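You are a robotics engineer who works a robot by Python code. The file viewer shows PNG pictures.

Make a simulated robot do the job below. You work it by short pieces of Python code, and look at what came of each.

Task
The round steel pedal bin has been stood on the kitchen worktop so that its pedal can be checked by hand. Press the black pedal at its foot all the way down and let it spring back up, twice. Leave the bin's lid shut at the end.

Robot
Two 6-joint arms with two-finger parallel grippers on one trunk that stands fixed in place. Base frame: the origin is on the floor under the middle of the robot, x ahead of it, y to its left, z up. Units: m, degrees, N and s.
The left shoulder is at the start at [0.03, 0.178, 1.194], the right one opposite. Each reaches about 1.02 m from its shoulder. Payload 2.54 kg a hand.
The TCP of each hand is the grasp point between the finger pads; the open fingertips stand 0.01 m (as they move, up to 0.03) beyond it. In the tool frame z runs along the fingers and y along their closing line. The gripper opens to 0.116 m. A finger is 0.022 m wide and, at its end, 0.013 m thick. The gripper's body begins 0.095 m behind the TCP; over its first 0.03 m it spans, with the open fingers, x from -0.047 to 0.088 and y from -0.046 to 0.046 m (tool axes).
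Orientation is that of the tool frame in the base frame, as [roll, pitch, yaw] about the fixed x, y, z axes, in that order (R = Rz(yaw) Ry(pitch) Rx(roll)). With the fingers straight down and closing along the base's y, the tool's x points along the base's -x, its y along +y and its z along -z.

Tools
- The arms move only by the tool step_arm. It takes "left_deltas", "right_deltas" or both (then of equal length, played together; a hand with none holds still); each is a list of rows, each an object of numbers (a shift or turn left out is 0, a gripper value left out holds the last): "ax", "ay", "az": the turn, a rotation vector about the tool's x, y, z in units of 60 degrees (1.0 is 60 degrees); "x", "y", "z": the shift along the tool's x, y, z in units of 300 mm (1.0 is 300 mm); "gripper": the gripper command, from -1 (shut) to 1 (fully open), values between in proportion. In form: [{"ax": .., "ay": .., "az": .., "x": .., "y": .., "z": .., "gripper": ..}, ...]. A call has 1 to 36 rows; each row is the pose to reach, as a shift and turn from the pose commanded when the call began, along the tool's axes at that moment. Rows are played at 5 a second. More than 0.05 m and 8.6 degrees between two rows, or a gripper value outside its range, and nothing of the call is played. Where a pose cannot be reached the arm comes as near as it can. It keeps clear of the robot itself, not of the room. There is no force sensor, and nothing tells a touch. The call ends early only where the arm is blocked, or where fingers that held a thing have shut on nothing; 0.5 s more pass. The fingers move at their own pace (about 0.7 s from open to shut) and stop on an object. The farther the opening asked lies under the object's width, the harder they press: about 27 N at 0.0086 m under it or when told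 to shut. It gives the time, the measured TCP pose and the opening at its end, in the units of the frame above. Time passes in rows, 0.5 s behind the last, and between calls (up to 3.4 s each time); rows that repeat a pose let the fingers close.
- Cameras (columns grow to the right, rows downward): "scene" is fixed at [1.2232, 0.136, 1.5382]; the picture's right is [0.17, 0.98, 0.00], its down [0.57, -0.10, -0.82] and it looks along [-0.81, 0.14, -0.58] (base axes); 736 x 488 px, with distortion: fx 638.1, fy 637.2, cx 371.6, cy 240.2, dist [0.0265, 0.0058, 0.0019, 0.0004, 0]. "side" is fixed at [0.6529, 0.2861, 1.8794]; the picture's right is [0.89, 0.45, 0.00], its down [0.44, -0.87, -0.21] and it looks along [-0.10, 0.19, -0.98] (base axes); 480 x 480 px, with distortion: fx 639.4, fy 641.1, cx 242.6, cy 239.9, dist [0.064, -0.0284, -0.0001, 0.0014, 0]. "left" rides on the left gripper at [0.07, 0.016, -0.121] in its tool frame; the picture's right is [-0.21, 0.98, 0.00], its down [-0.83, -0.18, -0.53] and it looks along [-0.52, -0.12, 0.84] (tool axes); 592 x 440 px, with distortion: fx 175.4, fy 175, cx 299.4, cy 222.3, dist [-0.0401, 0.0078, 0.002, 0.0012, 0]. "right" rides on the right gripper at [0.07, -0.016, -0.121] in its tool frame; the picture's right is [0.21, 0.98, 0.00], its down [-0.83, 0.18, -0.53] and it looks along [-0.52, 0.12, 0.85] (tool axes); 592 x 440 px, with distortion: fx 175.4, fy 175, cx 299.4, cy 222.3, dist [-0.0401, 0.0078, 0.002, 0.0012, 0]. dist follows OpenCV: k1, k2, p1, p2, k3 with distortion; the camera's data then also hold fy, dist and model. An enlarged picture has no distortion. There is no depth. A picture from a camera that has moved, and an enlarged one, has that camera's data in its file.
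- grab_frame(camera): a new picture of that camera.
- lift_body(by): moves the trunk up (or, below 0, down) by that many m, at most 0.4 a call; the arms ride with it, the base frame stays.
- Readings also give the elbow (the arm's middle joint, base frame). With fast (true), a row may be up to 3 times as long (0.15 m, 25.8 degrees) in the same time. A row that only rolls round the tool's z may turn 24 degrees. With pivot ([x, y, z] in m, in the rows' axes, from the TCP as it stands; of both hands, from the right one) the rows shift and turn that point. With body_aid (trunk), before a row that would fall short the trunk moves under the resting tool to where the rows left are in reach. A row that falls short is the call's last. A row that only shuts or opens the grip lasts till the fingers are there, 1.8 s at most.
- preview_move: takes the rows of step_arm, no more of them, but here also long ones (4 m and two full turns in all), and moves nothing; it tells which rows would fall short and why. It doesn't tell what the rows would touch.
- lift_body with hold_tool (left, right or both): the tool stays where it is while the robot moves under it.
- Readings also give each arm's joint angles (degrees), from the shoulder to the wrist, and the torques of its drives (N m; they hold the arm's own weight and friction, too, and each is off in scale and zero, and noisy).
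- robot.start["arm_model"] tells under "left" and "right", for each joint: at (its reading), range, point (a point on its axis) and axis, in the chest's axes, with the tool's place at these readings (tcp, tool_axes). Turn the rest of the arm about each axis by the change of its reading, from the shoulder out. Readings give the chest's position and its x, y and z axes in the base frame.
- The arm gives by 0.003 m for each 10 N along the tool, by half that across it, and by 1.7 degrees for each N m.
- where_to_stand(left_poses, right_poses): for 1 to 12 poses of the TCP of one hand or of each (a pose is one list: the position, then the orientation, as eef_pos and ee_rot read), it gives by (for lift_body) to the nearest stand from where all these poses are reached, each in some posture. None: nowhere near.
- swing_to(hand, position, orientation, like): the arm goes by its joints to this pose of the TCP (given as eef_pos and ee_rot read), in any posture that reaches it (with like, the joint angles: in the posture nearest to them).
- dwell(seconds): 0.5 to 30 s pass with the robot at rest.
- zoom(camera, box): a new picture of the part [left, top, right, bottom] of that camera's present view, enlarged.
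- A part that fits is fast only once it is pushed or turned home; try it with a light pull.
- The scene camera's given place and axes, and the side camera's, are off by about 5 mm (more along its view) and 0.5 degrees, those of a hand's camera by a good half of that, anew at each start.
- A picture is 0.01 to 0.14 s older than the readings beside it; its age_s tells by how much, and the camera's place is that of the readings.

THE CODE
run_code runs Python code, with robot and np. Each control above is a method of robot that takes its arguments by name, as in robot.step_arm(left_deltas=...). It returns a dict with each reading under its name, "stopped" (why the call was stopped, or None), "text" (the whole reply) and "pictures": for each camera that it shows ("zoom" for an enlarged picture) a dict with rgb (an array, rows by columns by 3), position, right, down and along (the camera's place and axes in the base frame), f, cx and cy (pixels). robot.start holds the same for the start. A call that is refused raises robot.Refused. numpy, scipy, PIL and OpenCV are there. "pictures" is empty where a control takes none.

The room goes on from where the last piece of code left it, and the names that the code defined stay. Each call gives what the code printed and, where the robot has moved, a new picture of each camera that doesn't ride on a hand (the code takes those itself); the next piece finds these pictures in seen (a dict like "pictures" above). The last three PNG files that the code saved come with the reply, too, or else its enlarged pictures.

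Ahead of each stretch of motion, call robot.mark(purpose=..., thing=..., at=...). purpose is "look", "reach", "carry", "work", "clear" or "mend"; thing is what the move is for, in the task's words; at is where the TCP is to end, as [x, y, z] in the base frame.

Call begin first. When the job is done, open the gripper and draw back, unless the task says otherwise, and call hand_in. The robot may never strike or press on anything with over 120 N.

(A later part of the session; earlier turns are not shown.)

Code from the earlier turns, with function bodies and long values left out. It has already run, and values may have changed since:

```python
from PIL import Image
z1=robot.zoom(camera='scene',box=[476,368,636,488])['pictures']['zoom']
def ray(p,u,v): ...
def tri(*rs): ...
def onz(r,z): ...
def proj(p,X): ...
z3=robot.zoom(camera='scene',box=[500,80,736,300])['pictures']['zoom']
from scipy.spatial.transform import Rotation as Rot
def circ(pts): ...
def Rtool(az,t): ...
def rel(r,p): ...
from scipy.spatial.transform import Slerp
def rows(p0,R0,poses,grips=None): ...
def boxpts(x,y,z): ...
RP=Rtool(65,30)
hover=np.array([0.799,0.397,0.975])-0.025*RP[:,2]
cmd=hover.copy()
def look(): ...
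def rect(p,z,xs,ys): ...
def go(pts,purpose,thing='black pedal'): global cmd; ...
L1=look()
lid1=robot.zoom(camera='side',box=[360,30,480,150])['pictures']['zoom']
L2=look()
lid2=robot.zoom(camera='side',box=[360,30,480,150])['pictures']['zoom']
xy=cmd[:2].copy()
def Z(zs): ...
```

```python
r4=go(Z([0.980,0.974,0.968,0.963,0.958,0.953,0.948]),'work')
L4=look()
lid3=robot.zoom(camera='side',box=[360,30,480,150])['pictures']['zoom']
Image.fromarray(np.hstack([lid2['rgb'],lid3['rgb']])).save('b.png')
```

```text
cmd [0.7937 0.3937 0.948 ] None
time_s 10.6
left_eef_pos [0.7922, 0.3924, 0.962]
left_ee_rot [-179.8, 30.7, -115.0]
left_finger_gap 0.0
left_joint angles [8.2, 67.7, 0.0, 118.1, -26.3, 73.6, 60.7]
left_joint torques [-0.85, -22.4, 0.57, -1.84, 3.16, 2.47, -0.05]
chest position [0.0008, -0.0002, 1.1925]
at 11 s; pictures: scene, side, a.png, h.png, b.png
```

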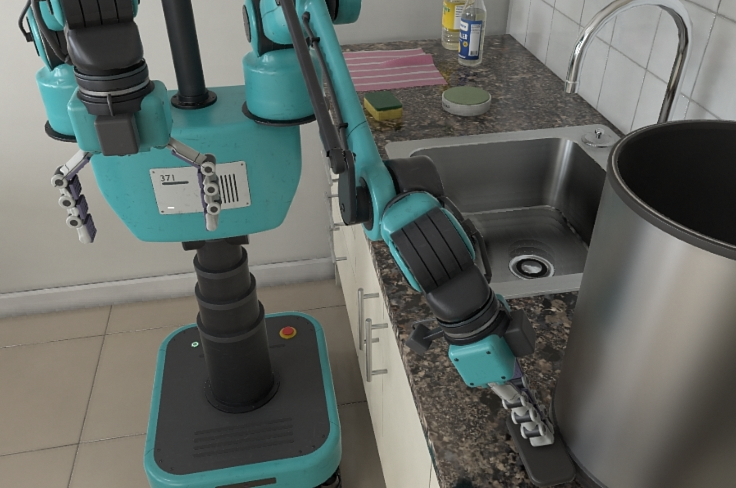

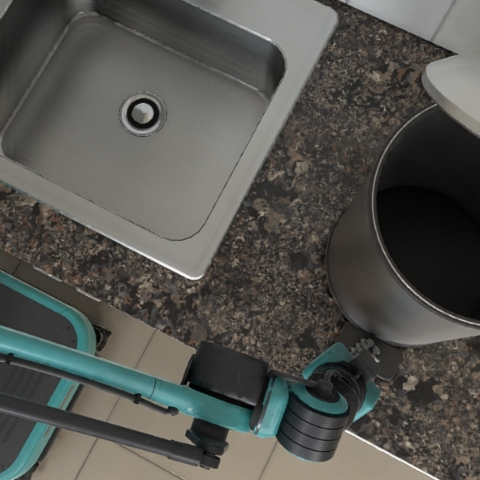

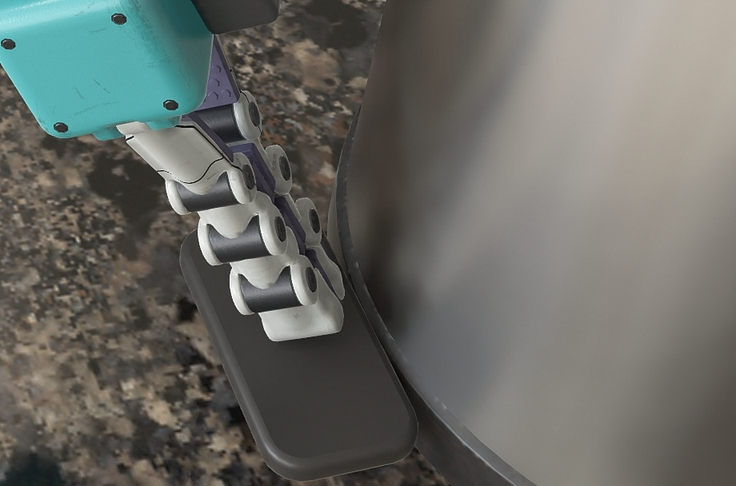

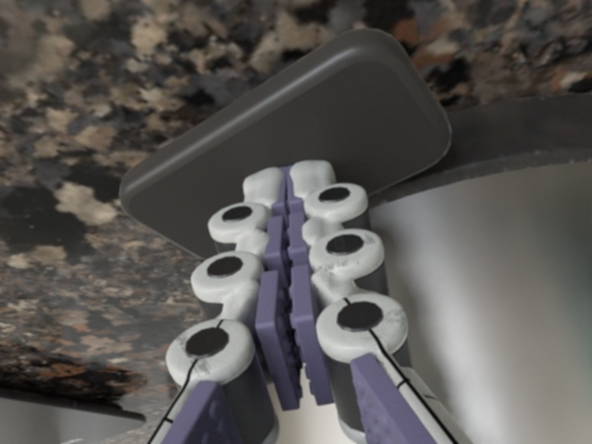

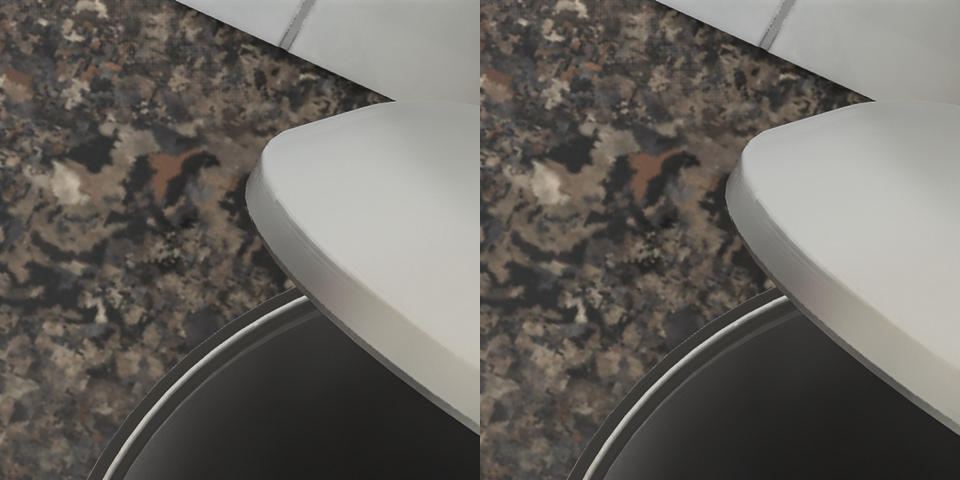

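```python
poses=[(p,RP) for p in Z([0.955,0.961,0.966,0.971,0.976,0.982,0.990])];gr=[-1]*7
p0=poses[-1][0];end=np.array([0.66,0.345,1.11]);sl=Slerp([0,1],Rot.from_matrix([RP,Rtool(50,22)]))
c=[p0,p0+[-0.005,-0.015,0.05],end+[0.06,0.0,-0.03],end]
for i in range(1,9):
    u=i/8;s=0.5*u+0.5*(3*u*u-2*u**3)
    poses.append(((1-s)**3*c[0]+3*s*(1-s)**2*c[1]+3*s*s*(1-s)*c[2]+s**3*c[3],sl(s*s).as_matrix()));gr.append(float(np.clip(-1+2*(i-3)/4,-1,1)))
rw=rows(cmd,RP,poses,gr)
pv=robot.preview_move(left_deltas=rw)['text'];print(pv)
if 'every row' in pv:
    robot.mark(purpose='clear',thing='black pedal',at=[float(v) for v in end])
    r=robot.step_arm(left_deltas=rw);print(r['text'])
    e1=robot.zoom(camera='scene',box=[476,368,636,488])['pictures']['zoom']
    e3=robot.zoom(camera='scene',box=[500,80,736,300])['pictures']['zoom']
    Image.fromarray(np.vstack([np.hstack([z1['rgb'],e1['rgb']]),np.hstack([z3['rgb'],e3['rgb']])])).save('cmp.png')
```

```text
every row is in reach
time_s: 14.1
left_eef_pos: [0.6584, 0.3445, 1.1109]
left_ee_rot: [-179.8, 22.0, -129.8]
left_finger_gap: 0.1157
left_joint angles: [9.7, 31.4, 0.0, 118.1, -14.6, 73.0, 42.7]
left_joint torques: [0.61, -23.77, 0.48, -8.87, -0.56, -0.61, 0.06]
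left_elbow: [0.2127, 0.2102, 1.4961]
right_eef_pos: [0.6089, 0.0034, 1.1494]
right_ee_rot: [-179.9, -0.1, 180.0]
right_finger_gap: 0.116
right_joint angles: [-17.5, 32.4, 0.0, 106.8, -0.1, 89.9, 17.5]
right_joint torques: [-0.79, -23.09, -1.57, -9.51, -0.34, 0.08, 0.05]
right_elbow: [0.2121, -0.12, 1.4898]
left joints allow a turn about the tool's z of: [210.0, -130.0]
trunk travel left (down, up): [-0.242, 0.298]
chest position: [0.0043, 0.0003, 1.1942]
chest axes: [[1.0, 0.0, -0.0035], [0.0, 1.0, -0.0008], [0.0035, 0.0008, 1.0]]
at 14 s; pictures: scene, side, cmp.png
```

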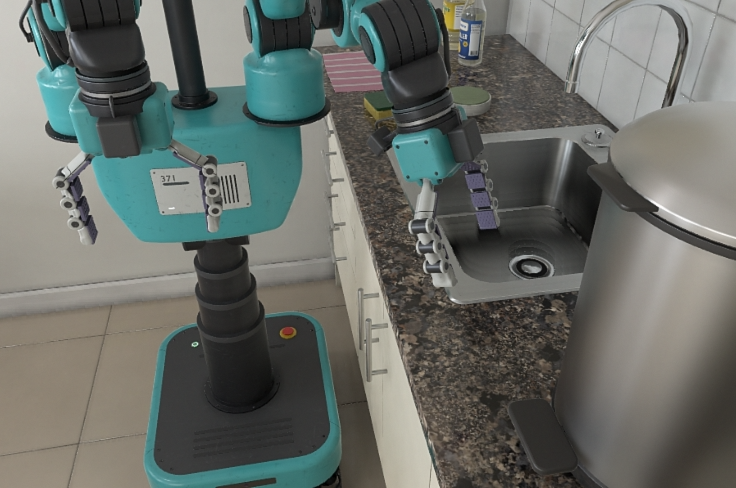

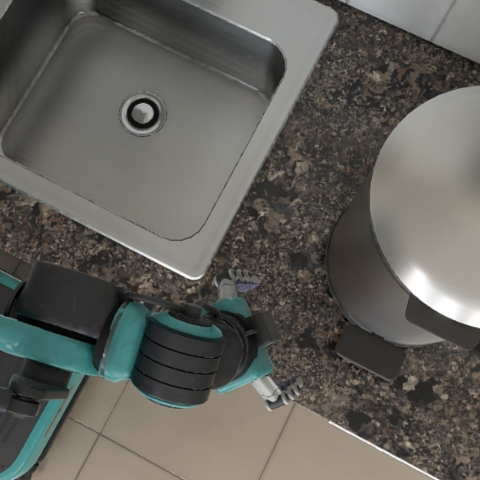

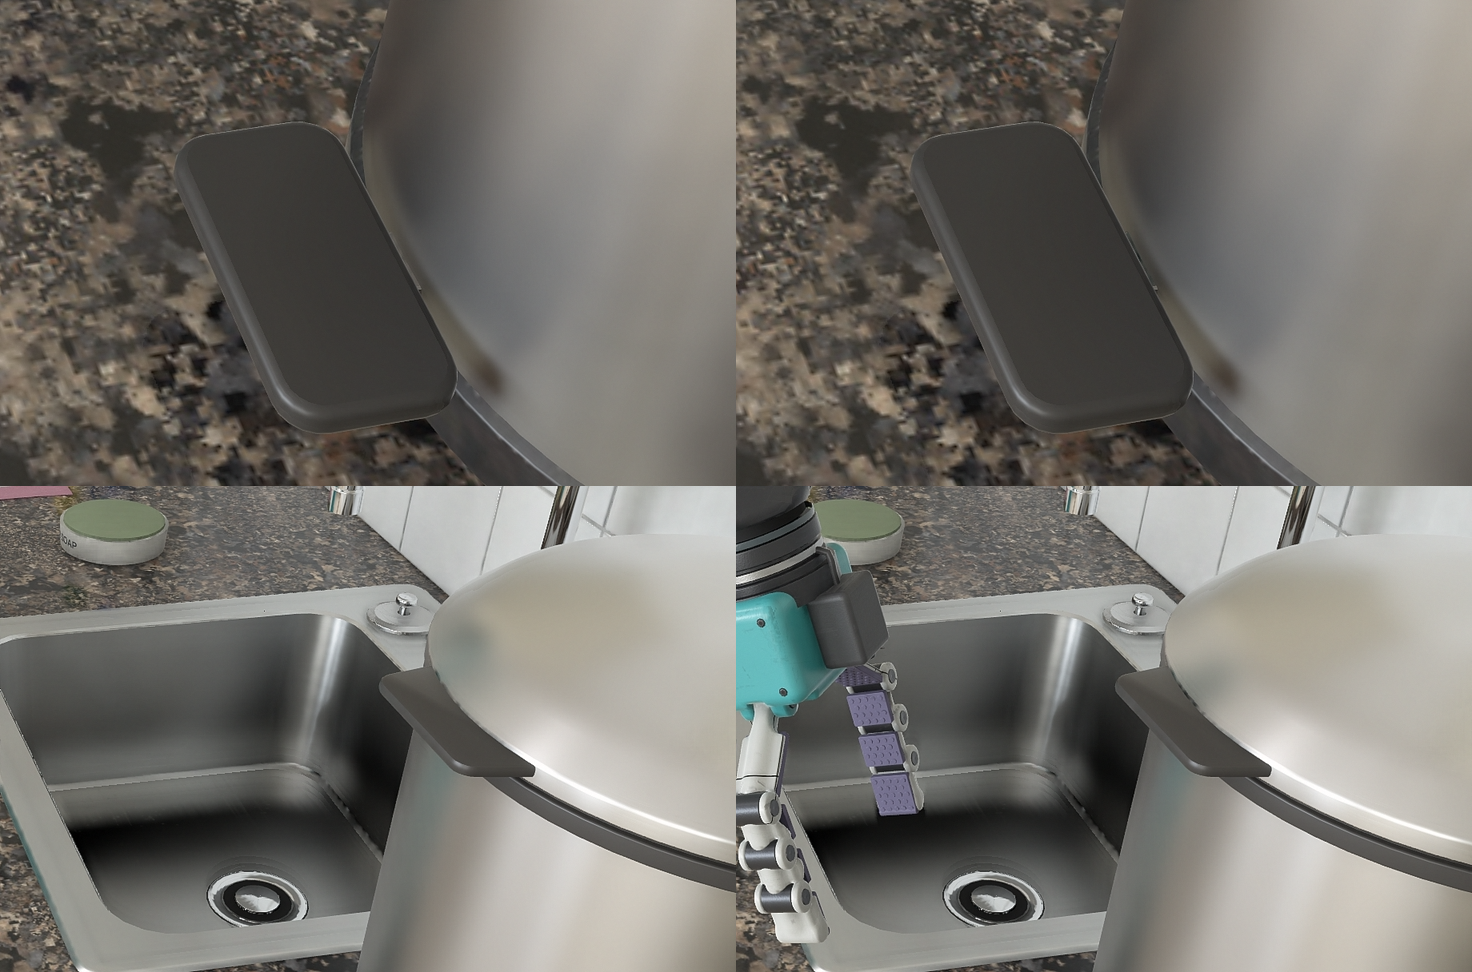

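Request:
hand_in()

```text
Handed in.
```

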